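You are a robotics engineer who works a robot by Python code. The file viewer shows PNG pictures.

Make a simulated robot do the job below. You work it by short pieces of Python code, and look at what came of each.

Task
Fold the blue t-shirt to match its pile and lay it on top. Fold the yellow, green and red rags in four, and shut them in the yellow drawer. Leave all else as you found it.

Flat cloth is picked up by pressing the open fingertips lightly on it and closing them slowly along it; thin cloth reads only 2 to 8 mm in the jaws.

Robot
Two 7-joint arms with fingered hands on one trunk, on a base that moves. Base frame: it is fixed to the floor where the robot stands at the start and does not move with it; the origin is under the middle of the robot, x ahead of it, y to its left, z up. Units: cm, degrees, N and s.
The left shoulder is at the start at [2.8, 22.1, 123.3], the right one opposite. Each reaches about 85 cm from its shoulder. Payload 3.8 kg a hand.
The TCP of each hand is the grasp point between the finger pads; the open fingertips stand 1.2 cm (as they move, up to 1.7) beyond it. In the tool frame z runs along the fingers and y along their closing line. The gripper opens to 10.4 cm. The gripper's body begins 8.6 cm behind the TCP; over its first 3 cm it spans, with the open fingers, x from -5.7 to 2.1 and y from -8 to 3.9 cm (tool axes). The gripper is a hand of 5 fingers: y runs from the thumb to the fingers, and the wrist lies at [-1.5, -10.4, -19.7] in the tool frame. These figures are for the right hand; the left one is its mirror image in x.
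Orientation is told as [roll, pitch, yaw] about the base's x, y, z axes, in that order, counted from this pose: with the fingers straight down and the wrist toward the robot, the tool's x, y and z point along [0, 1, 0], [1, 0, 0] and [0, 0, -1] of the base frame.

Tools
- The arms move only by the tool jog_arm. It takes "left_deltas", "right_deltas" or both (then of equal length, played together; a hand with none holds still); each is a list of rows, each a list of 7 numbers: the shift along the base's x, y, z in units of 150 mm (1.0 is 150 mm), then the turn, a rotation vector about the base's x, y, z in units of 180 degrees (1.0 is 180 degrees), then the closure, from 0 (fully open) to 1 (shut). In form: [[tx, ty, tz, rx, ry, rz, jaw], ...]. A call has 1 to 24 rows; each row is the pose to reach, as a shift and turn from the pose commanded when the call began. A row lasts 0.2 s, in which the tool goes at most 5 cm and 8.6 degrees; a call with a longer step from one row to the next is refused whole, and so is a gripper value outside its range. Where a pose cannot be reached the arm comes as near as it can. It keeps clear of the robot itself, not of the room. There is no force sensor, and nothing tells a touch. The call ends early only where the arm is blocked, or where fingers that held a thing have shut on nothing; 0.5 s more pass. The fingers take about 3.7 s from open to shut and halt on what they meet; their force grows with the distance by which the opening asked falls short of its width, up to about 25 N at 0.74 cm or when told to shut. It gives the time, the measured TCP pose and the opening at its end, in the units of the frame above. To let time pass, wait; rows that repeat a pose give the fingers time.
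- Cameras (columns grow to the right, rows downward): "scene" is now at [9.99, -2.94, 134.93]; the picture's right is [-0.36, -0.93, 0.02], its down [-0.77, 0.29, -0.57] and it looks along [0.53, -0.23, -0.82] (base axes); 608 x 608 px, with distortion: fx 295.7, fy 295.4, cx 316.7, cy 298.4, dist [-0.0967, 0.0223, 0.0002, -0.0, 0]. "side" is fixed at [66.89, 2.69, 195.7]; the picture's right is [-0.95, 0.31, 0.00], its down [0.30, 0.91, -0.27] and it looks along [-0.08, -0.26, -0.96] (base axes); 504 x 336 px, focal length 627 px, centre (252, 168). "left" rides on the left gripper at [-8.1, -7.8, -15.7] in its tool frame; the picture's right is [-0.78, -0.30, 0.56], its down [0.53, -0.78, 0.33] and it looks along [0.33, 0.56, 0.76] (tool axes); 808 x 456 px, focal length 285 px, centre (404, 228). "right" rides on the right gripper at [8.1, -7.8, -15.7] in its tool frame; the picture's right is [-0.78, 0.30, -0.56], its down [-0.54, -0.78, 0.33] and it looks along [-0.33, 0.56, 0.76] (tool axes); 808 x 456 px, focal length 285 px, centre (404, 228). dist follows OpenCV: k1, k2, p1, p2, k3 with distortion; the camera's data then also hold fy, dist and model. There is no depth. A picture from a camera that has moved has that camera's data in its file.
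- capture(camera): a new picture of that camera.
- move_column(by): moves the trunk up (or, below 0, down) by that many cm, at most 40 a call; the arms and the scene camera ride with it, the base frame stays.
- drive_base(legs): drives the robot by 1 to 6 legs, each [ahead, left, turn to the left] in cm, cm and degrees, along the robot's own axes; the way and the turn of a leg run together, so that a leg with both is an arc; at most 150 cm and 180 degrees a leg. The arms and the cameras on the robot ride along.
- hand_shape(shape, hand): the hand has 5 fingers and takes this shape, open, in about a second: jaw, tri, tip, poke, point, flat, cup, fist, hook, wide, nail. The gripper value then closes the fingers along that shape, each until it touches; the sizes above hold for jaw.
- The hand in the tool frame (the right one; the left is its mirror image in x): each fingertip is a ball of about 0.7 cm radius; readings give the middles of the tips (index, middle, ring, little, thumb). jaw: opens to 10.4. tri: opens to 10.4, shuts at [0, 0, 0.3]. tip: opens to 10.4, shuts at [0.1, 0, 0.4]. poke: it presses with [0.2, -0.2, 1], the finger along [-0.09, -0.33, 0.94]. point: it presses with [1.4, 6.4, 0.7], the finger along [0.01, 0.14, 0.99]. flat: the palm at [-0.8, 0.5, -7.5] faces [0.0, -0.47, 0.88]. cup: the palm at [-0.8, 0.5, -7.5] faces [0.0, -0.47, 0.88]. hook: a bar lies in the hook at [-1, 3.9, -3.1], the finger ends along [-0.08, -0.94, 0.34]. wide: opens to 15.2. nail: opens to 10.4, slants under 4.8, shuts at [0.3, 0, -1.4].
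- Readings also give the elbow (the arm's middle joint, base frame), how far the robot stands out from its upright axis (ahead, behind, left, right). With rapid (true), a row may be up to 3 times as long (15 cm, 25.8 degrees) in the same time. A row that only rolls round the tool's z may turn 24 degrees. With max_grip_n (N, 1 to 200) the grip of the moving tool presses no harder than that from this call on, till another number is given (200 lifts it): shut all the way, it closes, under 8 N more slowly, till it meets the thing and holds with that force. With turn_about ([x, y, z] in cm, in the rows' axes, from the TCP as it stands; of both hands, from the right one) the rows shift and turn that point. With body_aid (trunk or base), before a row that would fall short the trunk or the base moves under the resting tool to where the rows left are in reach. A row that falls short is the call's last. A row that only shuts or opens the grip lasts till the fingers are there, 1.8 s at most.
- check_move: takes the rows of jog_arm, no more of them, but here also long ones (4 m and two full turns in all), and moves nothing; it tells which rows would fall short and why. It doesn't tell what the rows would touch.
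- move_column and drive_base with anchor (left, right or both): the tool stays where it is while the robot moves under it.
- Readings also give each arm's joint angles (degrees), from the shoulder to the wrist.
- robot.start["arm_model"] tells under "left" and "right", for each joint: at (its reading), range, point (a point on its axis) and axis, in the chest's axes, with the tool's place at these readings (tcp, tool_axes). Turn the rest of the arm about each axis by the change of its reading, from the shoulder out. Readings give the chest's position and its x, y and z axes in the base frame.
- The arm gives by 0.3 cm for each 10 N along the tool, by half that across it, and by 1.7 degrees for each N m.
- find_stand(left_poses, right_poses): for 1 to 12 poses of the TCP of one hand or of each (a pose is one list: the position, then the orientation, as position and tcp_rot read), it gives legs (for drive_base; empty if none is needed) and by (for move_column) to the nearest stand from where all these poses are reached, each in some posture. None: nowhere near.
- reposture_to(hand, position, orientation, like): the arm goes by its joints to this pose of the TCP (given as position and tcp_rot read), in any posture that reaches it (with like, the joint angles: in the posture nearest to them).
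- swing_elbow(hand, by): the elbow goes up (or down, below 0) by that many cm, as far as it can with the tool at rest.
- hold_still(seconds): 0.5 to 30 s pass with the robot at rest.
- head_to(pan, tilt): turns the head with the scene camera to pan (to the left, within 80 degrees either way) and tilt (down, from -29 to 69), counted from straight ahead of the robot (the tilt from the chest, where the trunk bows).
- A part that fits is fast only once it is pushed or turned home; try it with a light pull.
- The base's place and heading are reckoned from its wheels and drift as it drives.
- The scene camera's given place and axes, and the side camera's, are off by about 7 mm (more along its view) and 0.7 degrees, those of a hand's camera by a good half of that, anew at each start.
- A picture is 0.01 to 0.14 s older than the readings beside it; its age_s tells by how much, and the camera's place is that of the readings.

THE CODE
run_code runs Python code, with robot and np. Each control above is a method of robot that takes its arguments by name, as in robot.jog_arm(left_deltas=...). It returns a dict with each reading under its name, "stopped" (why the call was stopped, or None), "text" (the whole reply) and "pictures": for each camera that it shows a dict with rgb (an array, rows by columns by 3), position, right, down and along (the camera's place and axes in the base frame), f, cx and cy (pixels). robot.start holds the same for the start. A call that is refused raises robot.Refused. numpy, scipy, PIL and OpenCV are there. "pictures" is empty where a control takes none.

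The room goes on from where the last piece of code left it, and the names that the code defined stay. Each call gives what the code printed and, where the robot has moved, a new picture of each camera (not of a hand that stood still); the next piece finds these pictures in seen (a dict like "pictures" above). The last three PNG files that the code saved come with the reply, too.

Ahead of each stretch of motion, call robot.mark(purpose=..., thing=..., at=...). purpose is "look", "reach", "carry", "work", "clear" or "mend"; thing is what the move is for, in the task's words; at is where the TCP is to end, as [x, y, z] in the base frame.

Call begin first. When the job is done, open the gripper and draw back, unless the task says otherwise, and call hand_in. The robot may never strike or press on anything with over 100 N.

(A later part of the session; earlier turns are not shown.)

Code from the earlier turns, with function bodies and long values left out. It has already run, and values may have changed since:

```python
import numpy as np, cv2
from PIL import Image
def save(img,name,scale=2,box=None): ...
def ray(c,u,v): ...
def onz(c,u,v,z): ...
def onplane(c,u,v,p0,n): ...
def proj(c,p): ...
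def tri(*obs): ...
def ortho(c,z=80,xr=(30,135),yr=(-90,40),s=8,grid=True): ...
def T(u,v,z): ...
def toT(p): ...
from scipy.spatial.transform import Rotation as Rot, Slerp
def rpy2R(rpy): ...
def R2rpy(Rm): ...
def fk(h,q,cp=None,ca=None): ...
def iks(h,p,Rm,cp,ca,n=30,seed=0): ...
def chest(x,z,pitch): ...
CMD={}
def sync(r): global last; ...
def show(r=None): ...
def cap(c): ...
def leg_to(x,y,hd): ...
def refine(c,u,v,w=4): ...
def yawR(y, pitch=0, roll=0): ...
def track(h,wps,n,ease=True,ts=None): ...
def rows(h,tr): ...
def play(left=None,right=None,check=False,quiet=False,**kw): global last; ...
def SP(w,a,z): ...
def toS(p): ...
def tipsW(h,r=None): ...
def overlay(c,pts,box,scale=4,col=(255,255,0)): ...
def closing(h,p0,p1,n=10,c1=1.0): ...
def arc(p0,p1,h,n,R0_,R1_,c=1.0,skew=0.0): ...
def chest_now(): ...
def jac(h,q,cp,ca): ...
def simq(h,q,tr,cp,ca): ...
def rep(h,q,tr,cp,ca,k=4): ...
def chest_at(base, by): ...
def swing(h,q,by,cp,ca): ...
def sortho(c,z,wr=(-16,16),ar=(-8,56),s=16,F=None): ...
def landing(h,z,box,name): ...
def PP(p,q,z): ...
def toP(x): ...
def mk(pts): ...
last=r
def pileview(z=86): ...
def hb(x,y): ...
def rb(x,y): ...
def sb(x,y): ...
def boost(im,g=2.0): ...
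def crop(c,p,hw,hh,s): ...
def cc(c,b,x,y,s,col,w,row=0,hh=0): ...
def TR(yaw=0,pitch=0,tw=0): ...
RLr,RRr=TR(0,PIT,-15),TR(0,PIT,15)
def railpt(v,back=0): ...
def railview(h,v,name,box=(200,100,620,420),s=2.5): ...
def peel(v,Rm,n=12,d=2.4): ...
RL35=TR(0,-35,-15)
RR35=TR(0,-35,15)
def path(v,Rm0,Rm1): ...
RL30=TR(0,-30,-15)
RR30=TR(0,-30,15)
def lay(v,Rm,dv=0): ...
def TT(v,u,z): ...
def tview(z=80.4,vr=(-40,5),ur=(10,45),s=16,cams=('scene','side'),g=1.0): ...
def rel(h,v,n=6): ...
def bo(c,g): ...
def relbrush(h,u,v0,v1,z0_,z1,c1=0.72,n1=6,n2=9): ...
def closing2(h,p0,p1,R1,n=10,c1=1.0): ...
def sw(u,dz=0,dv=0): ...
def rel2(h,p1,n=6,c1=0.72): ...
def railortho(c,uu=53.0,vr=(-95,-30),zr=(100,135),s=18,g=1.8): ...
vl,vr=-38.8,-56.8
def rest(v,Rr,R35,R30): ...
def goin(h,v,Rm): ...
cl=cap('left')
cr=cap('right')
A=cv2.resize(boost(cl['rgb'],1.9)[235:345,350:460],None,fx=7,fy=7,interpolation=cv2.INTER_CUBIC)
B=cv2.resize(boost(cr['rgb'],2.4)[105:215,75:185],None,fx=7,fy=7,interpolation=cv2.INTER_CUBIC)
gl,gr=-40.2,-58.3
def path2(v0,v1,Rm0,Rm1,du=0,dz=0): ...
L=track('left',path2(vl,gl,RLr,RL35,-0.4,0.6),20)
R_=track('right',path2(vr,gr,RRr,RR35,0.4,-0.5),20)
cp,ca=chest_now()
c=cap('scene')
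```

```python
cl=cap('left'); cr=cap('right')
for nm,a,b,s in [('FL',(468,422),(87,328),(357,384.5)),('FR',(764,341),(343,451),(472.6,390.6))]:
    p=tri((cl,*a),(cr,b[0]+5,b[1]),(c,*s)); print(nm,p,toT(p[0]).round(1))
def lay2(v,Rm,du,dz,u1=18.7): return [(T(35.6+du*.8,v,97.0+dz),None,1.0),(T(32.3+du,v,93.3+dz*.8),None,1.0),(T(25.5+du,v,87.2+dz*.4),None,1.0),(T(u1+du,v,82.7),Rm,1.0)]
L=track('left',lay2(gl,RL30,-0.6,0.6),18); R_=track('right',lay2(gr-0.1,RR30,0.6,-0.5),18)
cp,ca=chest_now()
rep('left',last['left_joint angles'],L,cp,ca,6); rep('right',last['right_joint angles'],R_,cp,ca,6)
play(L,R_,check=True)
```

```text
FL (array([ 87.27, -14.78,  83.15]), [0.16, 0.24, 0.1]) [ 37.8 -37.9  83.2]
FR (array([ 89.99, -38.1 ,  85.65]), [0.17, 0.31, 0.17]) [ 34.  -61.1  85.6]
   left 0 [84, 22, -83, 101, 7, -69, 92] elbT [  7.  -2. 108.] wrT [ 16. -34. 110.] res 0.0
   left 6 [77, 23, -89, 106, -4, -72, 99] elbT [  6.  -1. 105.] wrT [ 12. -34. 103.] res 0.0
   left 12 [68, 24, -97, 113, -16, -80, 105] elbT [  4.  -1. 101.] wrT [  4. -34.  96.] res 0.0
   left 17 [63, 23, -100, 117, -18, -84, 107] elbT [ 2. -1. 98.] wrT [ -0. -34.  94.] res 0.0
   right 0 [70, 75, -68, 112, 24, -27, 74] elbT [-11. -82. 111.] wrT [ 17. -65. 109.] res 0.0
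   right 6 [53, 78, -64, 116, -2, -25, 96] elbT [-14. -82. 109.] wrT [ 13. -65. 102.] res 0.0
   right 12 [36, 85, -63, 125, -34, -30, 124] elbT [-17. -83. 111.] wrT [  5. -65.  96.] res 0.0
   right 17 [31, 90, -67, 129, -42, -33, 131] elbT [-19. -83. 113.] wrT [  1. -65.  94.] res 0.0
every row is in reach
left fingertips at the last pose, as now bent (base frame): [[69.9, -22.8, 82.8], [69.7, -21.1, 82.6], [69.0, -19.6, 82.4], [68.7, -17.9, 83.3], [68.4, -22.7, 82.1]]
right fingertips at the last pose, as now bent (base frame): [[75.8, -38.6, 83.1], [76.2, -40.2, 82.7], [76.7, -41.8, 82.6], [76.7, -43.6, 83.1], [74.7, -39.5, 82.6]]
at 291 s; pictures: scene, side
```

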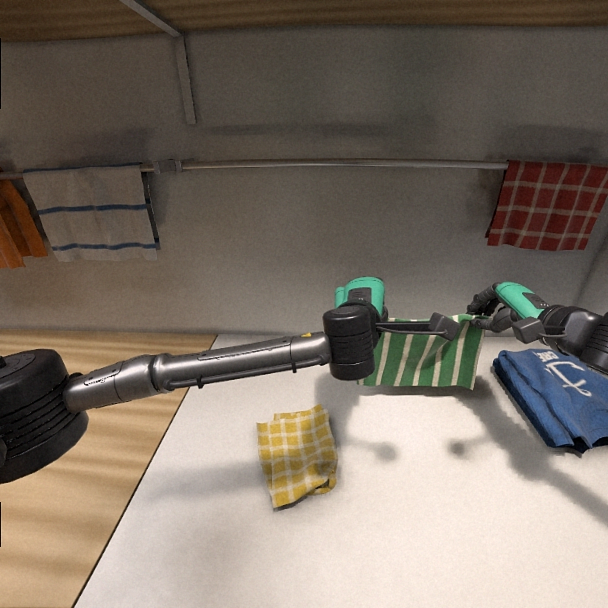

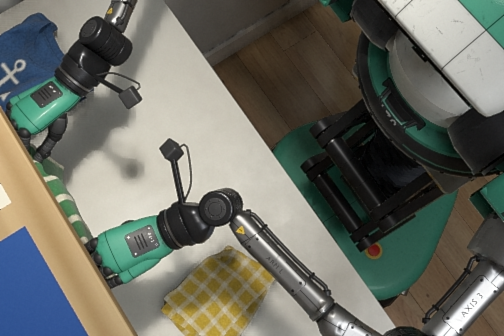

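```python
def lay3(v,Rm,du,dz,u1=18.7): return [(T(39.6+du,v,99.7+dz),None,1.0),(T(35.2+du,v,95.6+dz),None,1.0),(T(27+du,v,88.4+dz*.5),None,1.0),(T(u1+du,v,82.7),Rm,1.0)]
L=track('left',lay3(gl,RL30,-0.8,1.1),19,ts=[5,10,19,28]); R_=track('right',lay3(gr-0.1,RR30,0.8,-0.8),19,ts=[5,10,19,28])
play(L,R_,check=True)
robot.mark(purpose='carry',thing='green rag',at=list(T(17.9,gl,82.7)))
r=play(L,R_)
Image.fromarray(tview(vr=(-68,-28),ur=(10,42),s=20,g=1.2)).save('a.png')
```

```text
every row is in reach
left fingertips at the last pose, as now bent (base frame): [[69.7, -22.9, 82.8], [69.5, -21.2, 82.6], [68.8, -19.7, 82.4], [68.5, -18.0, 83.3], [68.3, -22.7, 82.1]]
right fingertips at the last pose, as now bent (base frame): [[76.0, -38.6, 83.1], [76.4, -40.2, 82.7], [76.9, -41.8, 82.6], [76.9, -43.6, 83.1], [74.9, -39.5, 82.6]]
stopped: None t 295.6 base [24.65, -26.11, 15.5] out [48.0, 38.0, 37.0, 58.0] chest [25.72, -26.15, 115.38] pitch 8.0 trunk [-22.6, 23.0]
  left p [68.79, -22.39, 82.69] T [ 17.9 -40.2  82.7] rot [-15.2, -30.0, 15.9] w 0.42 q [63, 23, -100, 117, -18, -84, 107] elbT [ 2. -1. 98.]
  right p [75.26, -39.5, 82.72] T [ 19.5 -58.4  82.7] rot [14.9, -30.3, 15.5] w 0.5 q [26, 89, -63, 129, -42, -34, 130] elbT [-19. -83. 112.]
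  err left [ 0.02  0.02 -0.01] tips [[-0.54, 0.69, 0.4], [1.1, 0.83, 0.34], [2.66, 0.44, -0.17], [4.23, 1.13, -1.18], [-0.02, -0.78, 0.16]]
  err right [-0.   -0.02  0.02] tips [[0.64, 1.0, 0.42], [-1.08, 0.74, 0.28], [-2.68, 0.76, -0.13], [-4.15, 0.6, -1.24], [0.1, -0.33, -0.05]]
at 296 s; pictures: scene, right, left, side, a.png
```

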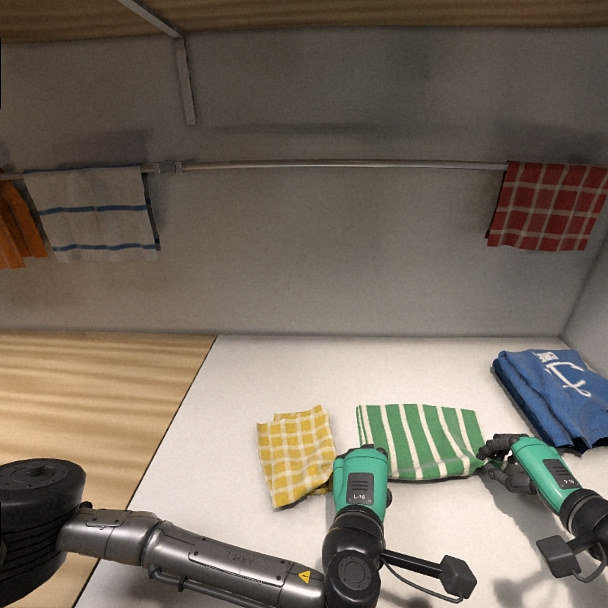

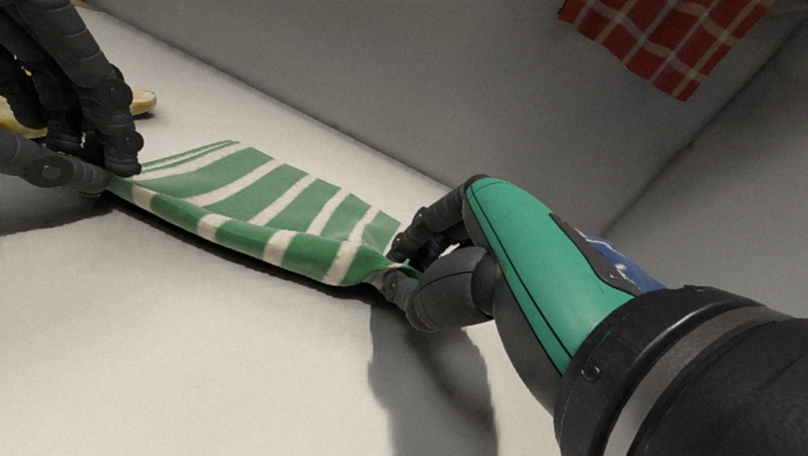

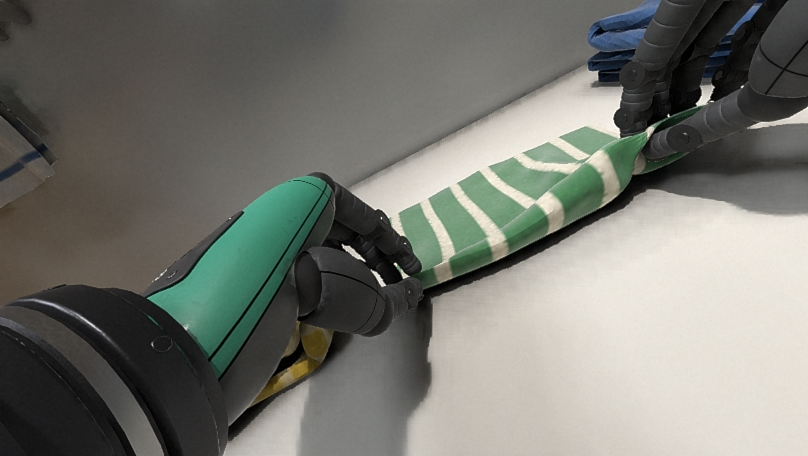

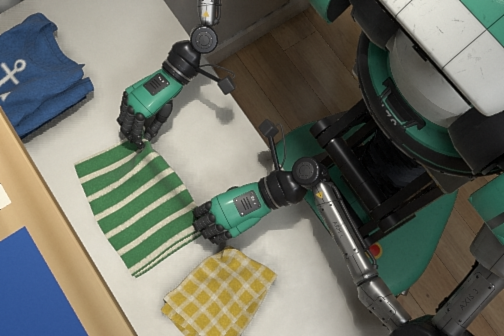

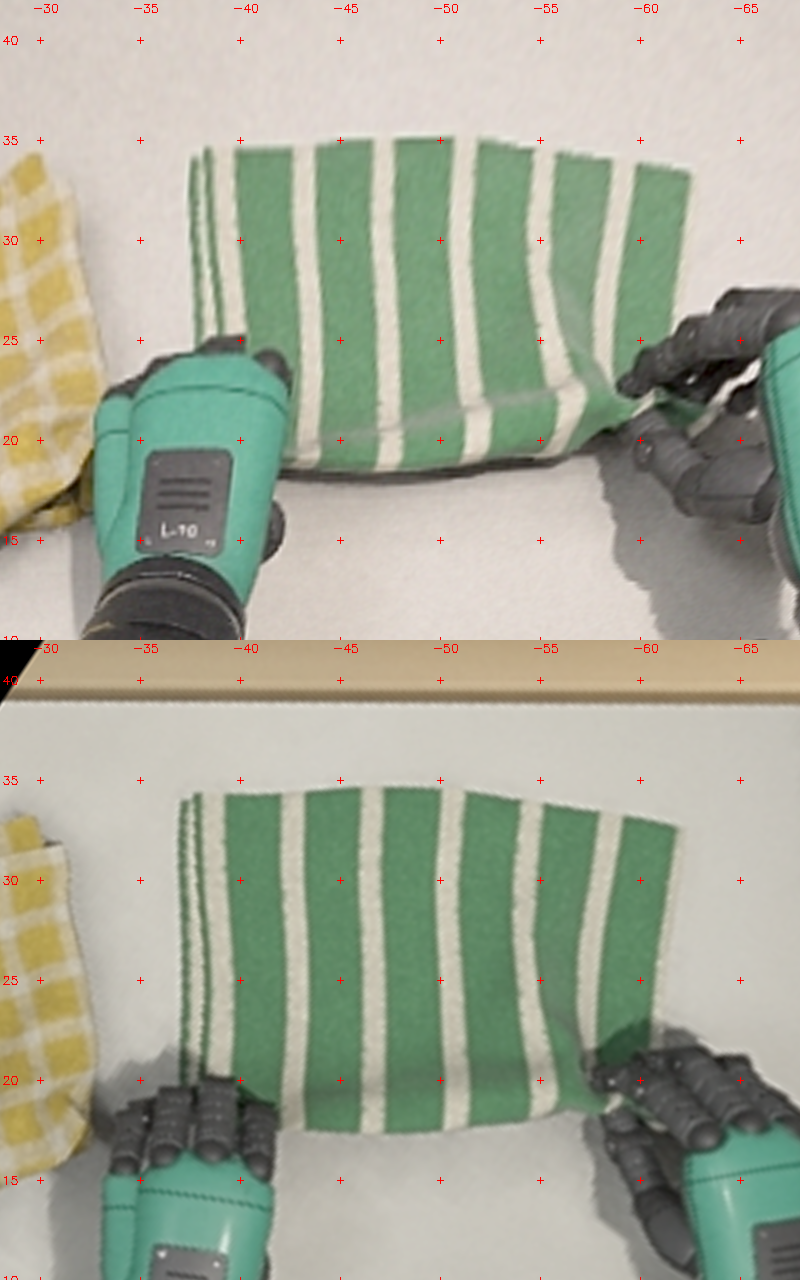

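```python
robot.mark(purpose='clear',thing='green rag',at=list(T(17.2,gl,83.1)))
r=play(rel2('left',T(17.2,gl,83.1),c1=0.7),rel2('right',T(18.6,gr-0.1,83.1),c1=0.7),quiet=True)
Image.fromarray(tview(vr=(-68,-28),ur=(10,42),s=20,g=1.2)).save('a.png')
RLc=TR(-86,-1); RRc=TR(88,-1)
L=track('left',[(T(15.8,gl,85.5),None,0.66),(T(22,-43,90),TR(-28,-16,-9),0.55),(T(30.8,-49.3,85),RLc,0.5)],20)
R_=track('right',[(T(17,gr,85.5),None,0.66),(T(18.5,-55,89),TR(28,-12,9),0.55),(T(20,-49.3,85),RRc,0.5)],20)
cp,ca=chest_now()
rep('left',last['left_joint angles'],L,cp,ca,3); rep('right',last['right_joint angles'],R_,cp,ca,2)
play(L,R_,check=True)
```

```text
left 0 [63, 24, -100, 122, -18, -88, 105] elbT [ 2. -1. 99.] wrT [ -2. -34.  96.] res 0.0
   left 3 [69, 27, -95, 125, -5, -81, 97] elbT [  3.   0. 101.] wrT [  0. -32. 100.] res 0.0
   left 6 [78, 28, -90, 117, 19, -63, 81] elbT [  5.   1. 106.] wrT [  8. -32. 105.] res 0.0
   left 9 [87, 25, -92, 104, 42, -46, 57] elbT [  7.  -0. 109.] wrT [ 15. -32. 106.] res 0.0
   left 12 [92, 18, -96, 88, 72, -36, 20] elbT [  8.  -4. 112.] wrT [ 22. -33. 107.] res 0.0
   left 15 [89, 9, -92, 68, 95, -43, -18] elbT [  8.  -9. 110.] wrT [ 27. -36. 106.] res 0.0
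   left 18 [86, -3, -87, 48, 104, -53, -42] elbT [  8. -14. 109.] wrT [ 31. -38. 105.] res 0.0
   left 19 [85, -6, -86, 41, 105, -56, -48] elbT [  7. -16. 109.] wrT [ 32. -38. 105.] res 0.0
   right 0 [26, 95, -63, 134, -42, -35, 133] elbT [-20. -84. 115.] wrT [ -1. -65.  96.] res 0.0
   right 2 [27, 100, -60, 137, -35, -28, 129] elbT [-20. -83. 118.] wrT [ -0. -66.  99.] res 0.0
   right 4 [21, 102, -45, 135, -12, -17, 109] elbT [-20. -83. 119.] wrT [  2. -66. 102.] res 0.0
   right 6 [-6, 111, -14, 131, 12, -8, 92] elbT [-16. -82. 123.] wrT [  6. -66. 105.] res 0.0
   right 8 [-17, 121, -4, 126, 14, 2, 91] elbT [-12. -79. 127.] wrT [  9. -66. 106.] res 0.0
   right 10 [-23, 127, 2, 122, 12, 11, 89] elbT [ -9. -78. 128.] wrT [ 12. -65. 106.] res 0.0
   right 12 [-29, 131, 7, 117, 9, 19, 86] elbT [ -7. -76. 129.] wrT [ 15. -64. 106.] res 0.0
   right 14 [-34, 136, 12, 112, 6, 25, 83] elbT [ -4. -74. 129.] wrT [ 17. -63. 106.] res 0.0
   right 16 [-39, 139, 15, 107, 4, 30, 80] elbT [ -2. -73. 128.] wrT [ 19. -62. 106.] res 0.0
   right 18 [-43, 143, 18, 104, 2, 34, 77] elbT [ -1. -71. 128.] wrT [ 21. -61. 105.] res 0.0
   right 19 [-44, 144, 18, 102, 1, 35, 76] elbT [ -0. -71. 127.] wrT [ 21. -60. 105.] res 0.0
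every row is in reach
left fingertips at the last pose, as now bent (base frame): [[83.9, -29.9, 84.6], [85.5, -29.3, 84.6], [87.0, -28.9, 85.0], [88.5, -28.5, 86.2], [82.9, -25.5, 84.6]]
right fingertips at the last pose, as now bent (base frame): [[72.1, -28.6, 84.7], [73.8, -28.1, 84.7], [75.3, -27.7, 85.1], [76.8, -27.2, 86.3], [73.8, -32.9, 84.7]]
at 297 s; pictures: scene, right, left, side, a.png
```

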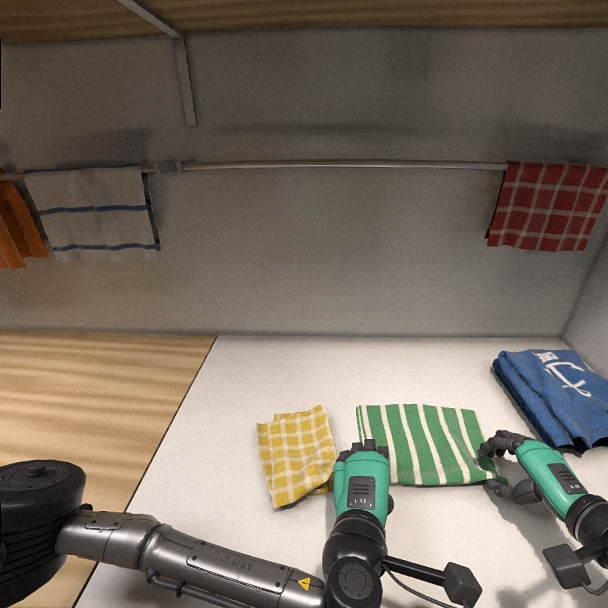

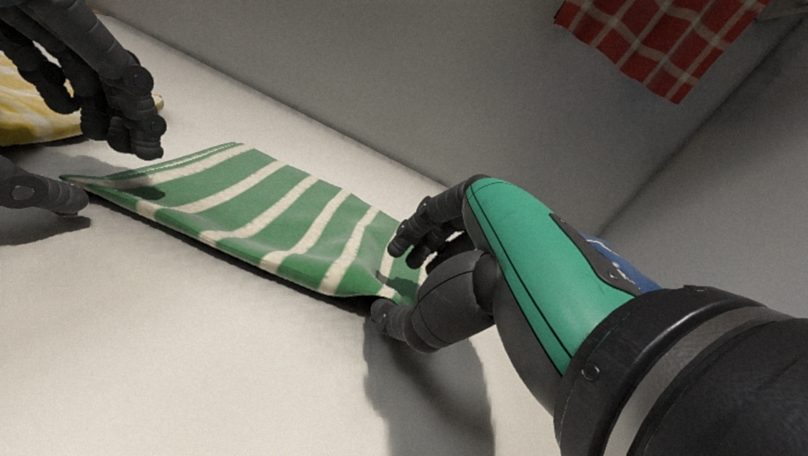

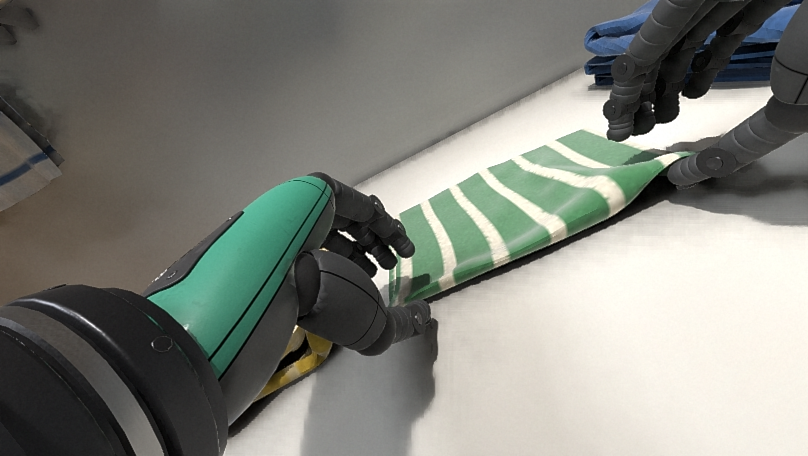

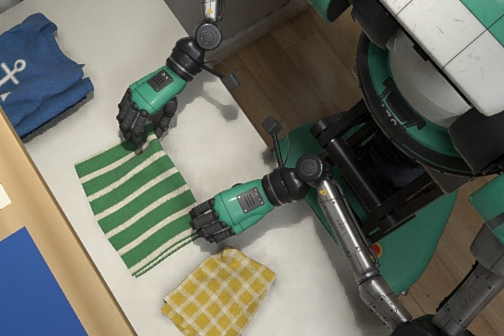

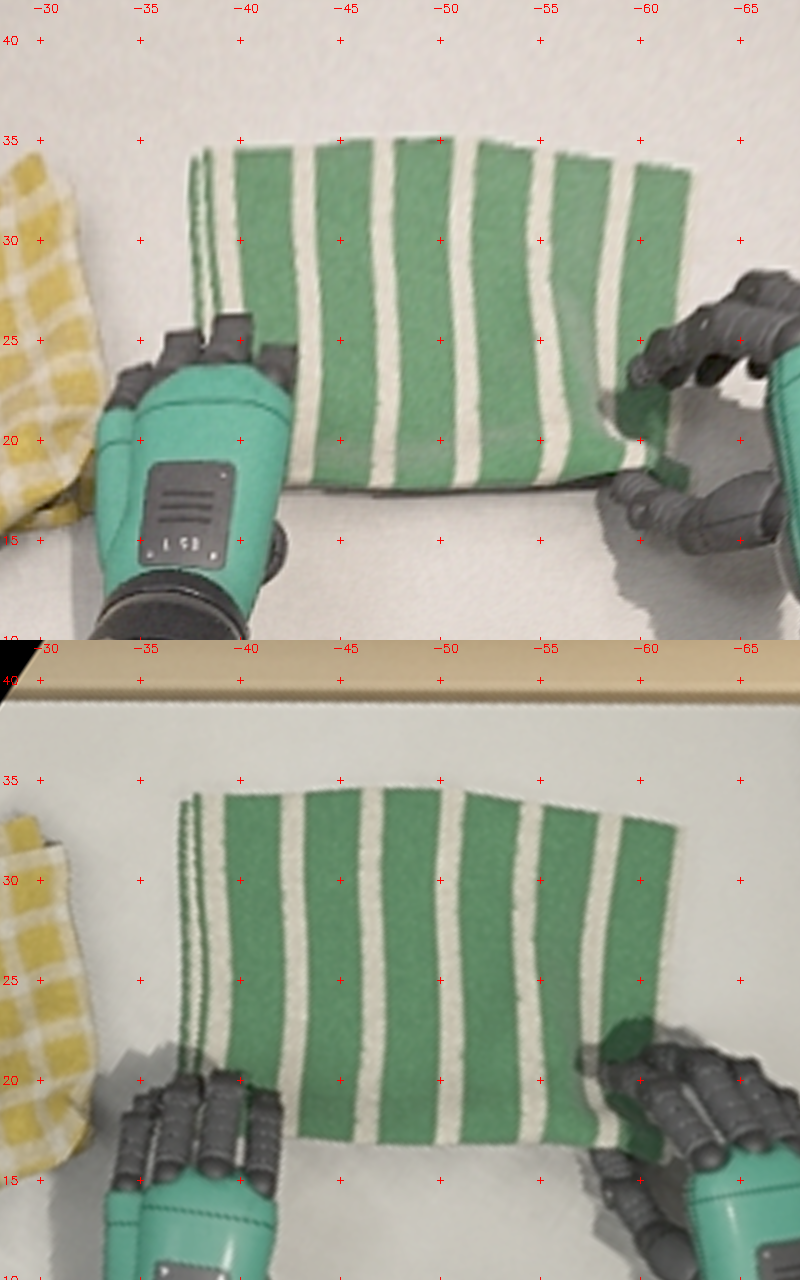

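```python
def simfine(h,tr,sub=3):
    p0,Rm0,_=CMD[h]; out=[]
    for p,Rm,c_ in tr:
        sl=Slerp([0,1],Rot.from_matrix(np.array([Rm0,Rm])))
        for s in np.arange(1,sub+1)/sub: out.append((p0*(1-s)+p*s,sl(s).as_matrix(),c_))
        p0,Rm0=p,Rm
    return out
best=[]
for v1 in (-55,-52,-49):
  for y1 in (0,20,40):
    for p1 in (-10,0,12):
      for tw in (0,-12,12):
        R_=track('right',[(T(17.2,gr+0.5,85.5),TR(0,-24,10),0.66),(T(19,v1,89),TR(y1,p1,tw),0.55),(T(20,-49.3,85),RRc,0.5)],20)
        o=simq('right',last['right_joint angles'],R_,cp,ca); Q=np.array([x[0] for x in o])
        best.append((round(np.abs(np.diff(Q,axis=0)).sum()),round(np.abs(np.diff(Q,axis=0)).max()),round(Q[:,5].max()),v1,y1,p1,tw,Q[-1].round().astype(int).tolist(),toT(o[-1][1]).round().tolist()))
for b in sorted([b for b in best if b[7][5]<0])[:12]: print(b)
```

```text
(483, 21, -36, -55, 0, 12, 12, [48, 54, -45, 102, 95, -74, -55], [-7.0, -77.0, 102.0])
(486, 21, -36, -52, 0, 12, 12, [49, 55, -46, 102, 96, -73, -56], [-7.0, -77.0, 102.0])
(488, 20, -33, -49, 20, 0, 12, [51, 56, -48, 102, 97, -72, -56], [-7.0, -77.0, 103.0])
(488, 21, -36, -55, 0, 0, 12, [50, 56, -48, 102, 97, -72, -56], [-7.0, -77.0, 103.0])
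(489, 16, -33, -52, 40, 0, -12, [50, 55, -47, 102, 96, -73, -56], [-7.0, -77.0, 102.0])
(489, 21, -33, -52, 20, 12, 12, [47, 54, -43, 102, 94, -75, -55], [-7.0, -77.0, 102.0])
(490, 17, -35, -52, 20, 0, 0, [50, 56, -48, 102, 96, -73, -56], [-7.0, -77.0, 103.0])
(492, 15, -34, -49, 40, -10, -12, [55, 57, -53, 102, 99, -70, -56], [-7.0, -78.0, 104.0])
(492, 17, -35, -52, 20, -10, 0, [53, 57, -51, 102, 98, -71, -56], [-7.0, -77.0, 103.0])
(492, 18, -35, -55, 20, 0, 0, [49, 55, -45, 102, 95, -74, -55], [-7.0, -77.0, 102.0])
(492, 18, -32, -49, 20, -10, 12, [53, 57, -52, 102, 98, -70, -56], [-7.0, -77.0, 104.0])
(492, 20, -36, -52, 0, 0, 12, [52, 56, -50, 102, 97, -71, -56], [-7.0, -77.0, 103.0])
at 297 s; pictures: none, as the robot has not moved
```

```python
L=track('left',[(T(15.9,gl+0.3,85.5),TR(-4,-28,-15),0.66),(T(24,-37.5,90),TR(-42,-14,-9),0.55),(T(30.8,-49.5,85),RLc,0.5)],22,ts=[3,11,22])
R_=track('right',[(T(17.2,gr+0.5,85.5),TR(0,-24,10),0.66),(T(19,-53.5,89),TR(22,0,0),0.55),(T(20,-49.3,85),RRc,0.5)],22,ts=[3,10,22])
rep('left',last['left_joint angles'],L,cp,ca,7); rep('right',last['right_joint angles'],R_,cp,ca,3)
play(L,R_,check=True)
```

```text
left 0 [63, 24, -100, 120, -18, -86, 106] elbT [ 2. -1. 99.] wrT [ -1. -33.  95.] res 0.0
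   left 7 [79, 39, -95, 125, 13, -56, 85] elbT [  3.   6. 107.] wrT [  7. -27. 103.] res 0.0
   left 14 [100, 25, -106, 90, 95, -29, 1] elbT [  7.  -0. 115.] wrT [ 24. -27. 107.] res 0.0
   left 21 [88, -7, -93, 40, 114, -53, -50] elbT [  8. -17. 110.] wrT [ 32. -39. 105.] res 0.0
   right 0 [26, 92, -62, 133, -38, -35, 128] elbT [-19. -83. 114.] wrT [  0. -65.  95.] res 0.0
   right 3 [28, 95, -59, 139, -17, -38, 111] elbT [-19. -84. 115.] wrT [ -0. -63.  99.] res 0.0
   right 6 [29, 92, -45, 138, 27, -37, 69] elbT [-19. -83. 115.] wrT [  4. -62. 104.] res 0.0
   right 9 [40, 75, -41, 131, 56, -59, 33] elbT [-14. -82. 108.] wrT [ 10. -59. 109.] res 0.0
   right 12 [43, 71, -42, 124, 72, -57, 5] elbT [-13. -81. 107.] wrT [ 13. -60. 108.] res 0.0
   right 15 [45, 66, -43, 116, 85, -61, -22] elbT [-11. -80. 105.] wrT [ 16. -61. 108.] res 0.0
   right 18 [48, 59, -44, 108, 93, -68, -43] elbT [ -9. -78. 103.] wrT [ 19. -61. 106.] res 0.0
   right 21 [49, 55, -46, 102, 96, -73, -56] elbT [ -7. -77. 102.] wrT [ 21. -60. 105.] res 0.0
every row is in reach
left fingertips at the last pose, as now bent (base frame): [[83.9, -30.1, 84.6], [85.5, -29.5, 84.6], [87.1, -29.1, 85.0], [88.5, -28.7, 86.2], [83.0, -25.7, 84.6]]
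right fingertips at the last pose, as now bent (base frame): [[72.1, -28.6, 84.7], [73.8, -28.1, 84.7], [75.3, -27.7, 85.1], [76.8, -27.2, 86.3], [73.8, -32.9, 84.7]]
at 297 s; pictures: scene, side
```

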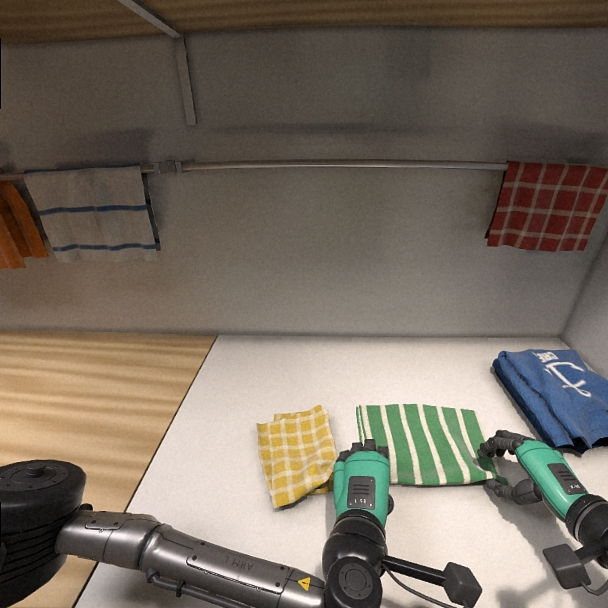

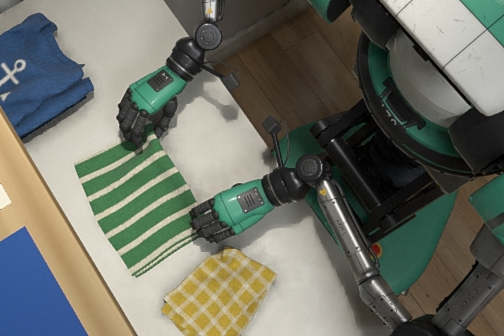

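```python
robot.mark(purpose='reach',thing='green rag',at=list(T(30.8,-49.5,85)))
r=play(L,R_)
def tipsT(h): return [toT(p).round(2).tolist() for p in tipsW(h)]
for h in ('left','right'): print(h,tipsT(h))
def marks(im,h,ur,vr_,s,col=(255,0,255)):
    for p in tipsW(h)[[0,1,4]]:
        q=toT(p); cv2.circle(im,(int((vr_[1]-q[1])*s),int((ur[1]-q[0])*s)),5,col,2)
    return im
def four(z=80.3,ur=(12,40),vr_=(-66,-33),s=22,name='a.png',g=(1.2,1.2,1.4,1.7)):
    ims=[]
    for n,gg in zip(('scene','side','left','right'),g):
        im=sortho(bo(cap(n),gg),z,ur,vr_,s,T); marks(im,'left',ur,vr_,s); marks(im,'right',ur,vr_,s,(0,200,255)); ims.append(im)
    Image.fromarray(np.vstack([np.hstack(ims[:2]),np.hstack(ims[2:])])).save(name)
four()
```

```text
stopped: None t 302.2 base [24.65, -26.11, 15.5] out [63.0, 38.0, 31.0, 53.0] chest [25.72, -26.12, 115.32] pitch 8.0 trunk [-22.6, 23.0]
  left p [83.71, -27.91, 85.01] T [ 30.8 -49.6  85. ] rot [-0.1, -1.1, -70.0] w 5.12 q [88, -7, -93, 40, 113, -53, -49] elbT [  8. -17. 110.]
  right p [73.29, -30.55, 85.07] T [ 20.  -49.3  85.1] rot [-0.1, -1.2, 103.5] w 5.06 q [50, 56, -47, 103, 97, -72, -55] elbT [ -7. -77. 103.]
  err left [-0.   -0.07  0.01] tips [[-0.59, 3.31, 0.45], [1.11, 3.3, 0.47], [2.75, 3.4, -0.06], [4.24, 3.58, -1.22], [0.08, -3.38, 0.31]]
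  err right [0.02 0.04 0.07] tips [[0.62, 3.31, 0.39], [-1.22, 3.27, 0.46], [-2.78, 3.32, 0.04], [-4.13, 3.6, -1.22], [0.06, -3.28, 0.31]]
left [[30.43, -52.92, 84.62], [32.13, -52.78, 84.6], [33.77, -52.75, 85.13], [35.27, -52.8, 86.29], [30.61, -46.19, 84.64]]
right [[19.55, -45.93, 84.75], [21.38, -46.04, 84.68], [22.94, -46.06, 85.1], [24.3, -45.86, 86.37], [19.84, -52.53, 84.69]]
at 302 s; pictures: scene, right, left, side, a.png
```

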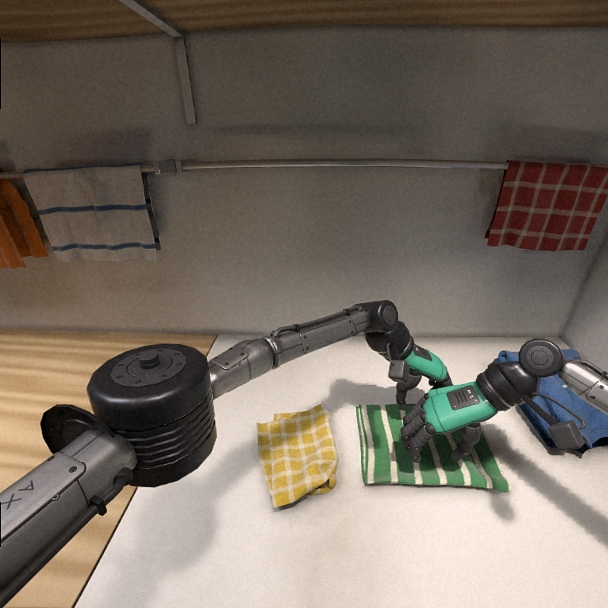

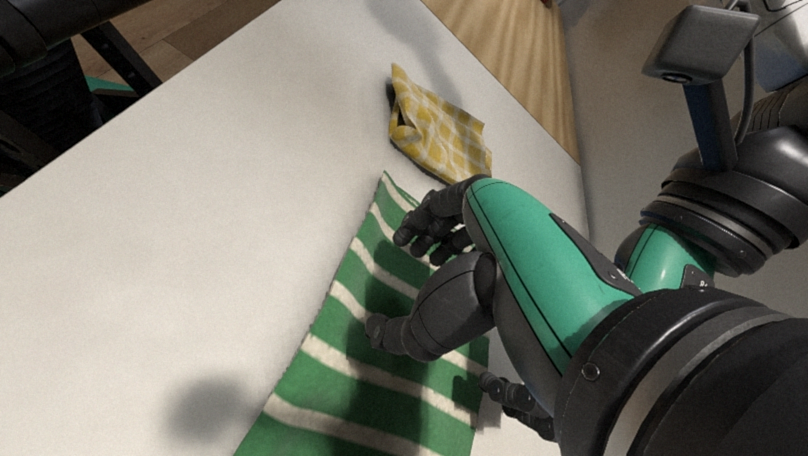

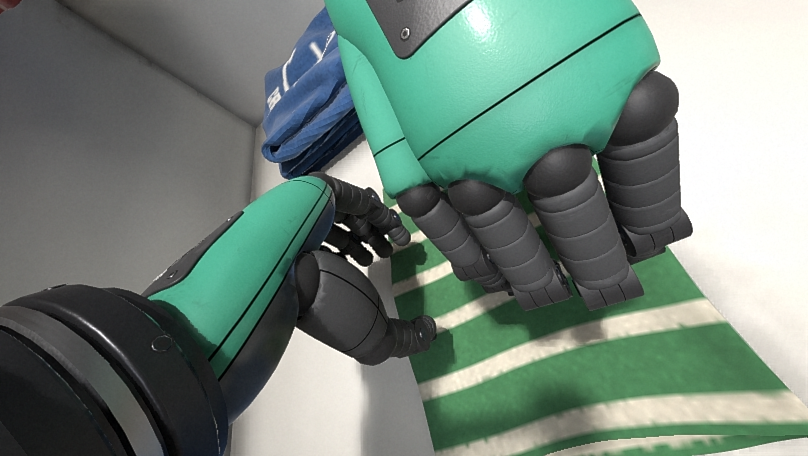

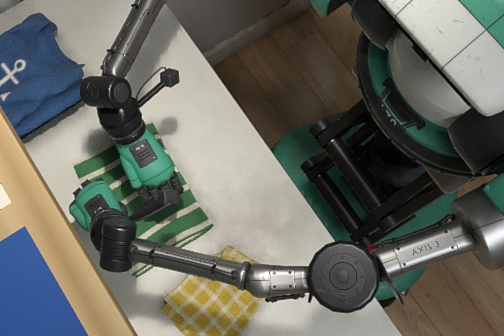

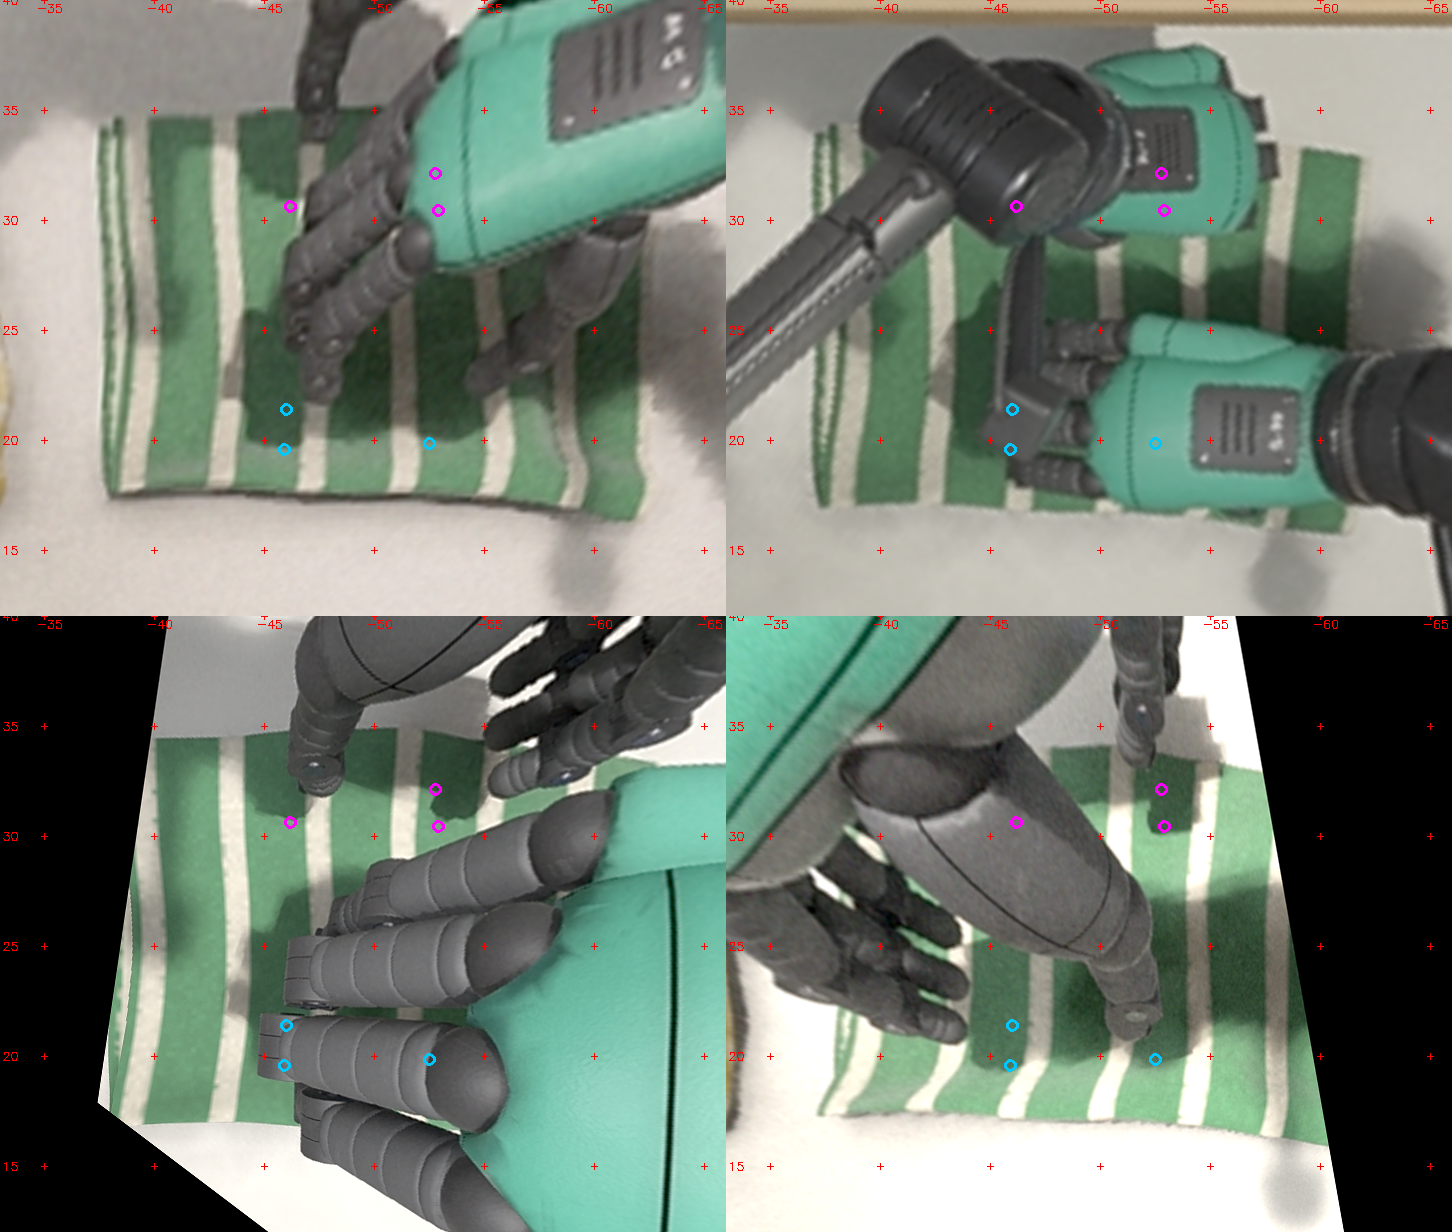

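```python
pl=(31.2,-50.15); pr=(20.0,-49.05)
robot.mark(purpose='reach',thing='green rag',at=list(T(*pl,81.0)))
L=track('left',[(T(*pl,82.3),None,0.5),(T(*pl,80.98),None,0.5)],7); R_=track('right',[(T(*pr,82.1),None,0.5),(T(*pr,80.78),None,0.5)],7)
r=play(L,R_,max_grip_n=14)
for h in ('left','right'): print(h,tipsT(h))
```

```text
stopped: None t 304.1 base [24.65, -26.11, 15.5] out [63.0, 38.0, 31.0, 52.0] chest [25.58, -26.12, 115.34] pitch 8.0 trunk [-22.6, 23.0]
  left p [84.31, -28.45, 81.43] T [ 31.2 -50.2  81.4] rot [0.0, -1.0, -70.0] w 5.18 q [83, -14, -90, 26, 113, -54, -57] elbT [  6. -20. 108.]
  right p [73.19, -30.34, 81.09] T [ 20.  -49.   81.1] rot [-0.3, -1.0, 103.5] w 5.1 q [47, 54, -49, 100, 94, -69, -58] elbT [ -7. -77. 101.]
  err left [ 0.03 -0.09  0.45] tips [[-0.59, 3.31, 0.45], [1.11, 3.3, 0.47], [2.75, 3.4, -0.06], [4.24, 3.58, -1.22], [0.08, -3.38, 0.31]]
  err right [-0.01  0.01  0.31] tips [[0.62, 3.31, 0.39], [-1.22, 3.27, 0.46], [-2.78, 3.32, 0.04], [-4.13, 3.6, -1.22], [0.01, -3.37, 0.26]]
left [[30.86, -53.6, 81.04], [32.56, -53.46, 81.02], [34.2, -53.43, 81.55], [35.7, -53.48, 82.71], [31.04, -46.87, 81.06]]
right [[19.51, -45.7, 80.75], [21.35, -45.81, 80.69], [22.9, -45.83, 81.12], [24.26, -45.63, 82.39], [19.85, -52.4, 80.77]]
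at 304 s; pictures: scene, right, left, side
```

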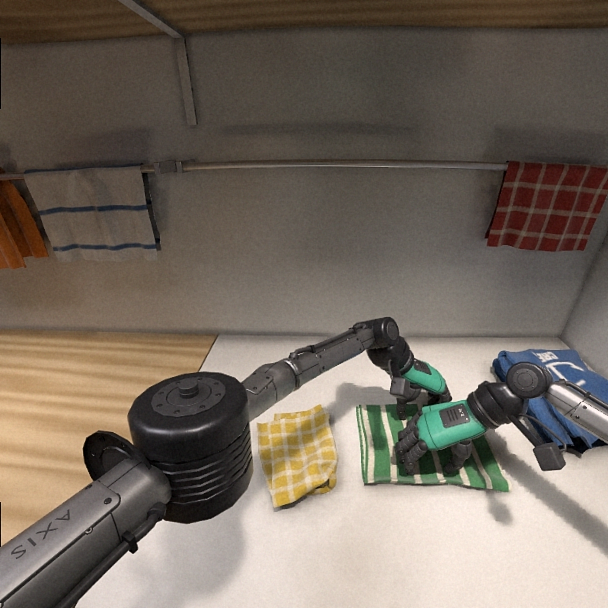

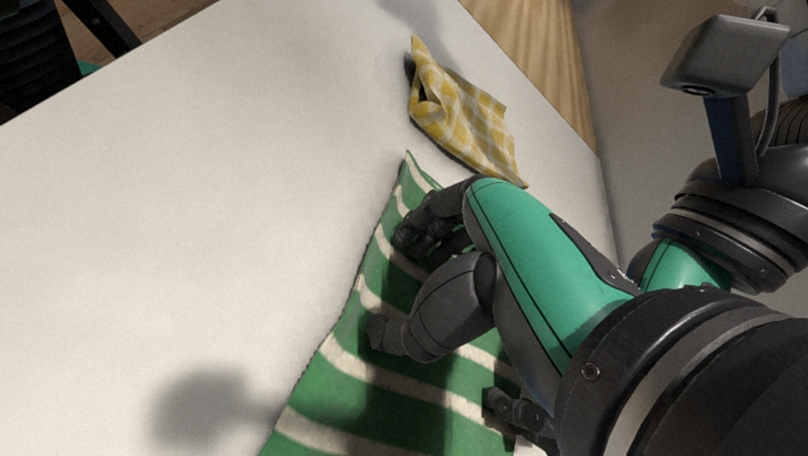

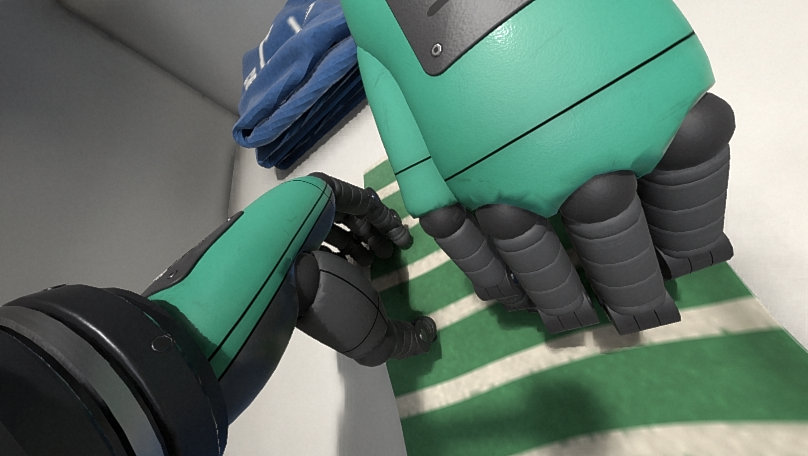

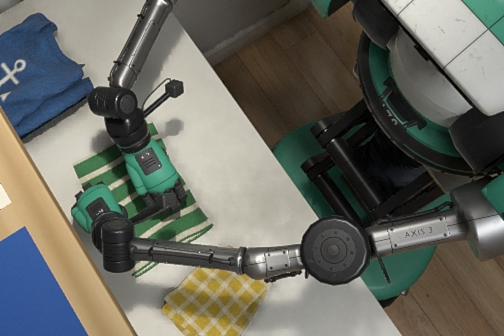

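```python
robot.mark(purpose='work',thing='green rag',at=list(T(*pl,85)))
L=closing2('left',T(*pl,81.03),T(*pl,81.03),RLc,14); R_=closing2('right',T(*pr,80.75),T(*pr,80.75),RRc,14)
r=play(L,R_,max_grip_n=14)
L=track('left',[(T(*pl,86),None,1.0)],5); R_=track('right',[(T(*pr,85.7),None,1.0)],5)
r=play(L,R_)
cr=cap('right'); cl=cap('left'); c=cap('scene')
save(boost(cl['rgb'],1.5),'a.png',3,(320,150,808,456)); save(boost(cr['rgb'],1.7),'b.png',4,(260,160,580,456)); save(boost(c['rgb'],1.3),'c.png',7,(350,360,530,510))
```

```text
stopped: None t 310.0 base [24.65, -26.11, 15.5] out [63.0, 38.0, 31.0, 52.0] chest [25.61, -26.1, 115.32] pitch 8.0 trunk [-22.6, 23.0]
  left p [84.26, -28.5, 81.39] T [ 31.1 -50.3  81.4] rot [-0.1, -1.4, -70.0] w 1.16 q [83, -14, -90, 27, 113, -54, -57] elbT [  6. -20. 108.]
  right p [73.22, -30.27, 80.98] T [ 20. -49.  81.] rot [-0.3, -1.3, 103.4] w 1.24 q [47, 54, -49, 100, 94, -69, -59] elbT [ -7. -76. 101.]
  err left [-0.02 -0.14  0.36] tips [[-0.65, 1.28, 0.37], [1.04, 1.04, 0.24], [2.86, 0.89, 0.09], [4.2, 1.13, -1.22], [0.07, -0.39, 0.01]]
  err right [0.02 0.08 0.23] tips [[0.6, 1.2, 0.31], [-1.12, 1.26, 0.23], [-2.82, 0.88, 0.04], [-4.2, 1.08, -1.15], [0.12, -0.35, -0.01]]
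stopped: None t 311.5 base [24.65, -26.11, 15.5] out [63.0, 38.0, 31.0, 53.0] chest [25.73, -26.14, 115.44] pitch 8.0 trunk [-22.6, 23.0]
  left p [84.25, -28.37, 85.99] T [ 31.2 -50.2  86. ] rot [-0.1, -1.1, -70.0] w 0.9 q [89, -9, -93, 37, 114, -54, -50] elbT [  7. -18. 110.]
  right p [73.23, -30.37, 85.72] T [ 20.  -49.1  85.7] rot [-0.1, -1.2, 103.5] w 1.14 q [51, 56, -48, 103, 97, -72, -55] elbT [ -7. -77. 103.]
  err left [-0.03 -0.01 -0.01] tips [[-0.72, 1.29, 0.41], [1.09, 0.99, 0.35], [2.74, 0.69, 0.17], [4.26, 0.87, -1.2], [0.07, -0.39, 0.01]]
  err right [ 0.03 -0.02  0.02] tips [[0.61, 1.1, 0.25], [-1.08, 1.17, 0.3], [-2.81, 0.76, 0.15], [-4.3, 1.0, -1.18], [0.12, -0.35, -0.01]]
at 312 s; pictures: scene, right, left, side, a.png, b.png, c.png
```

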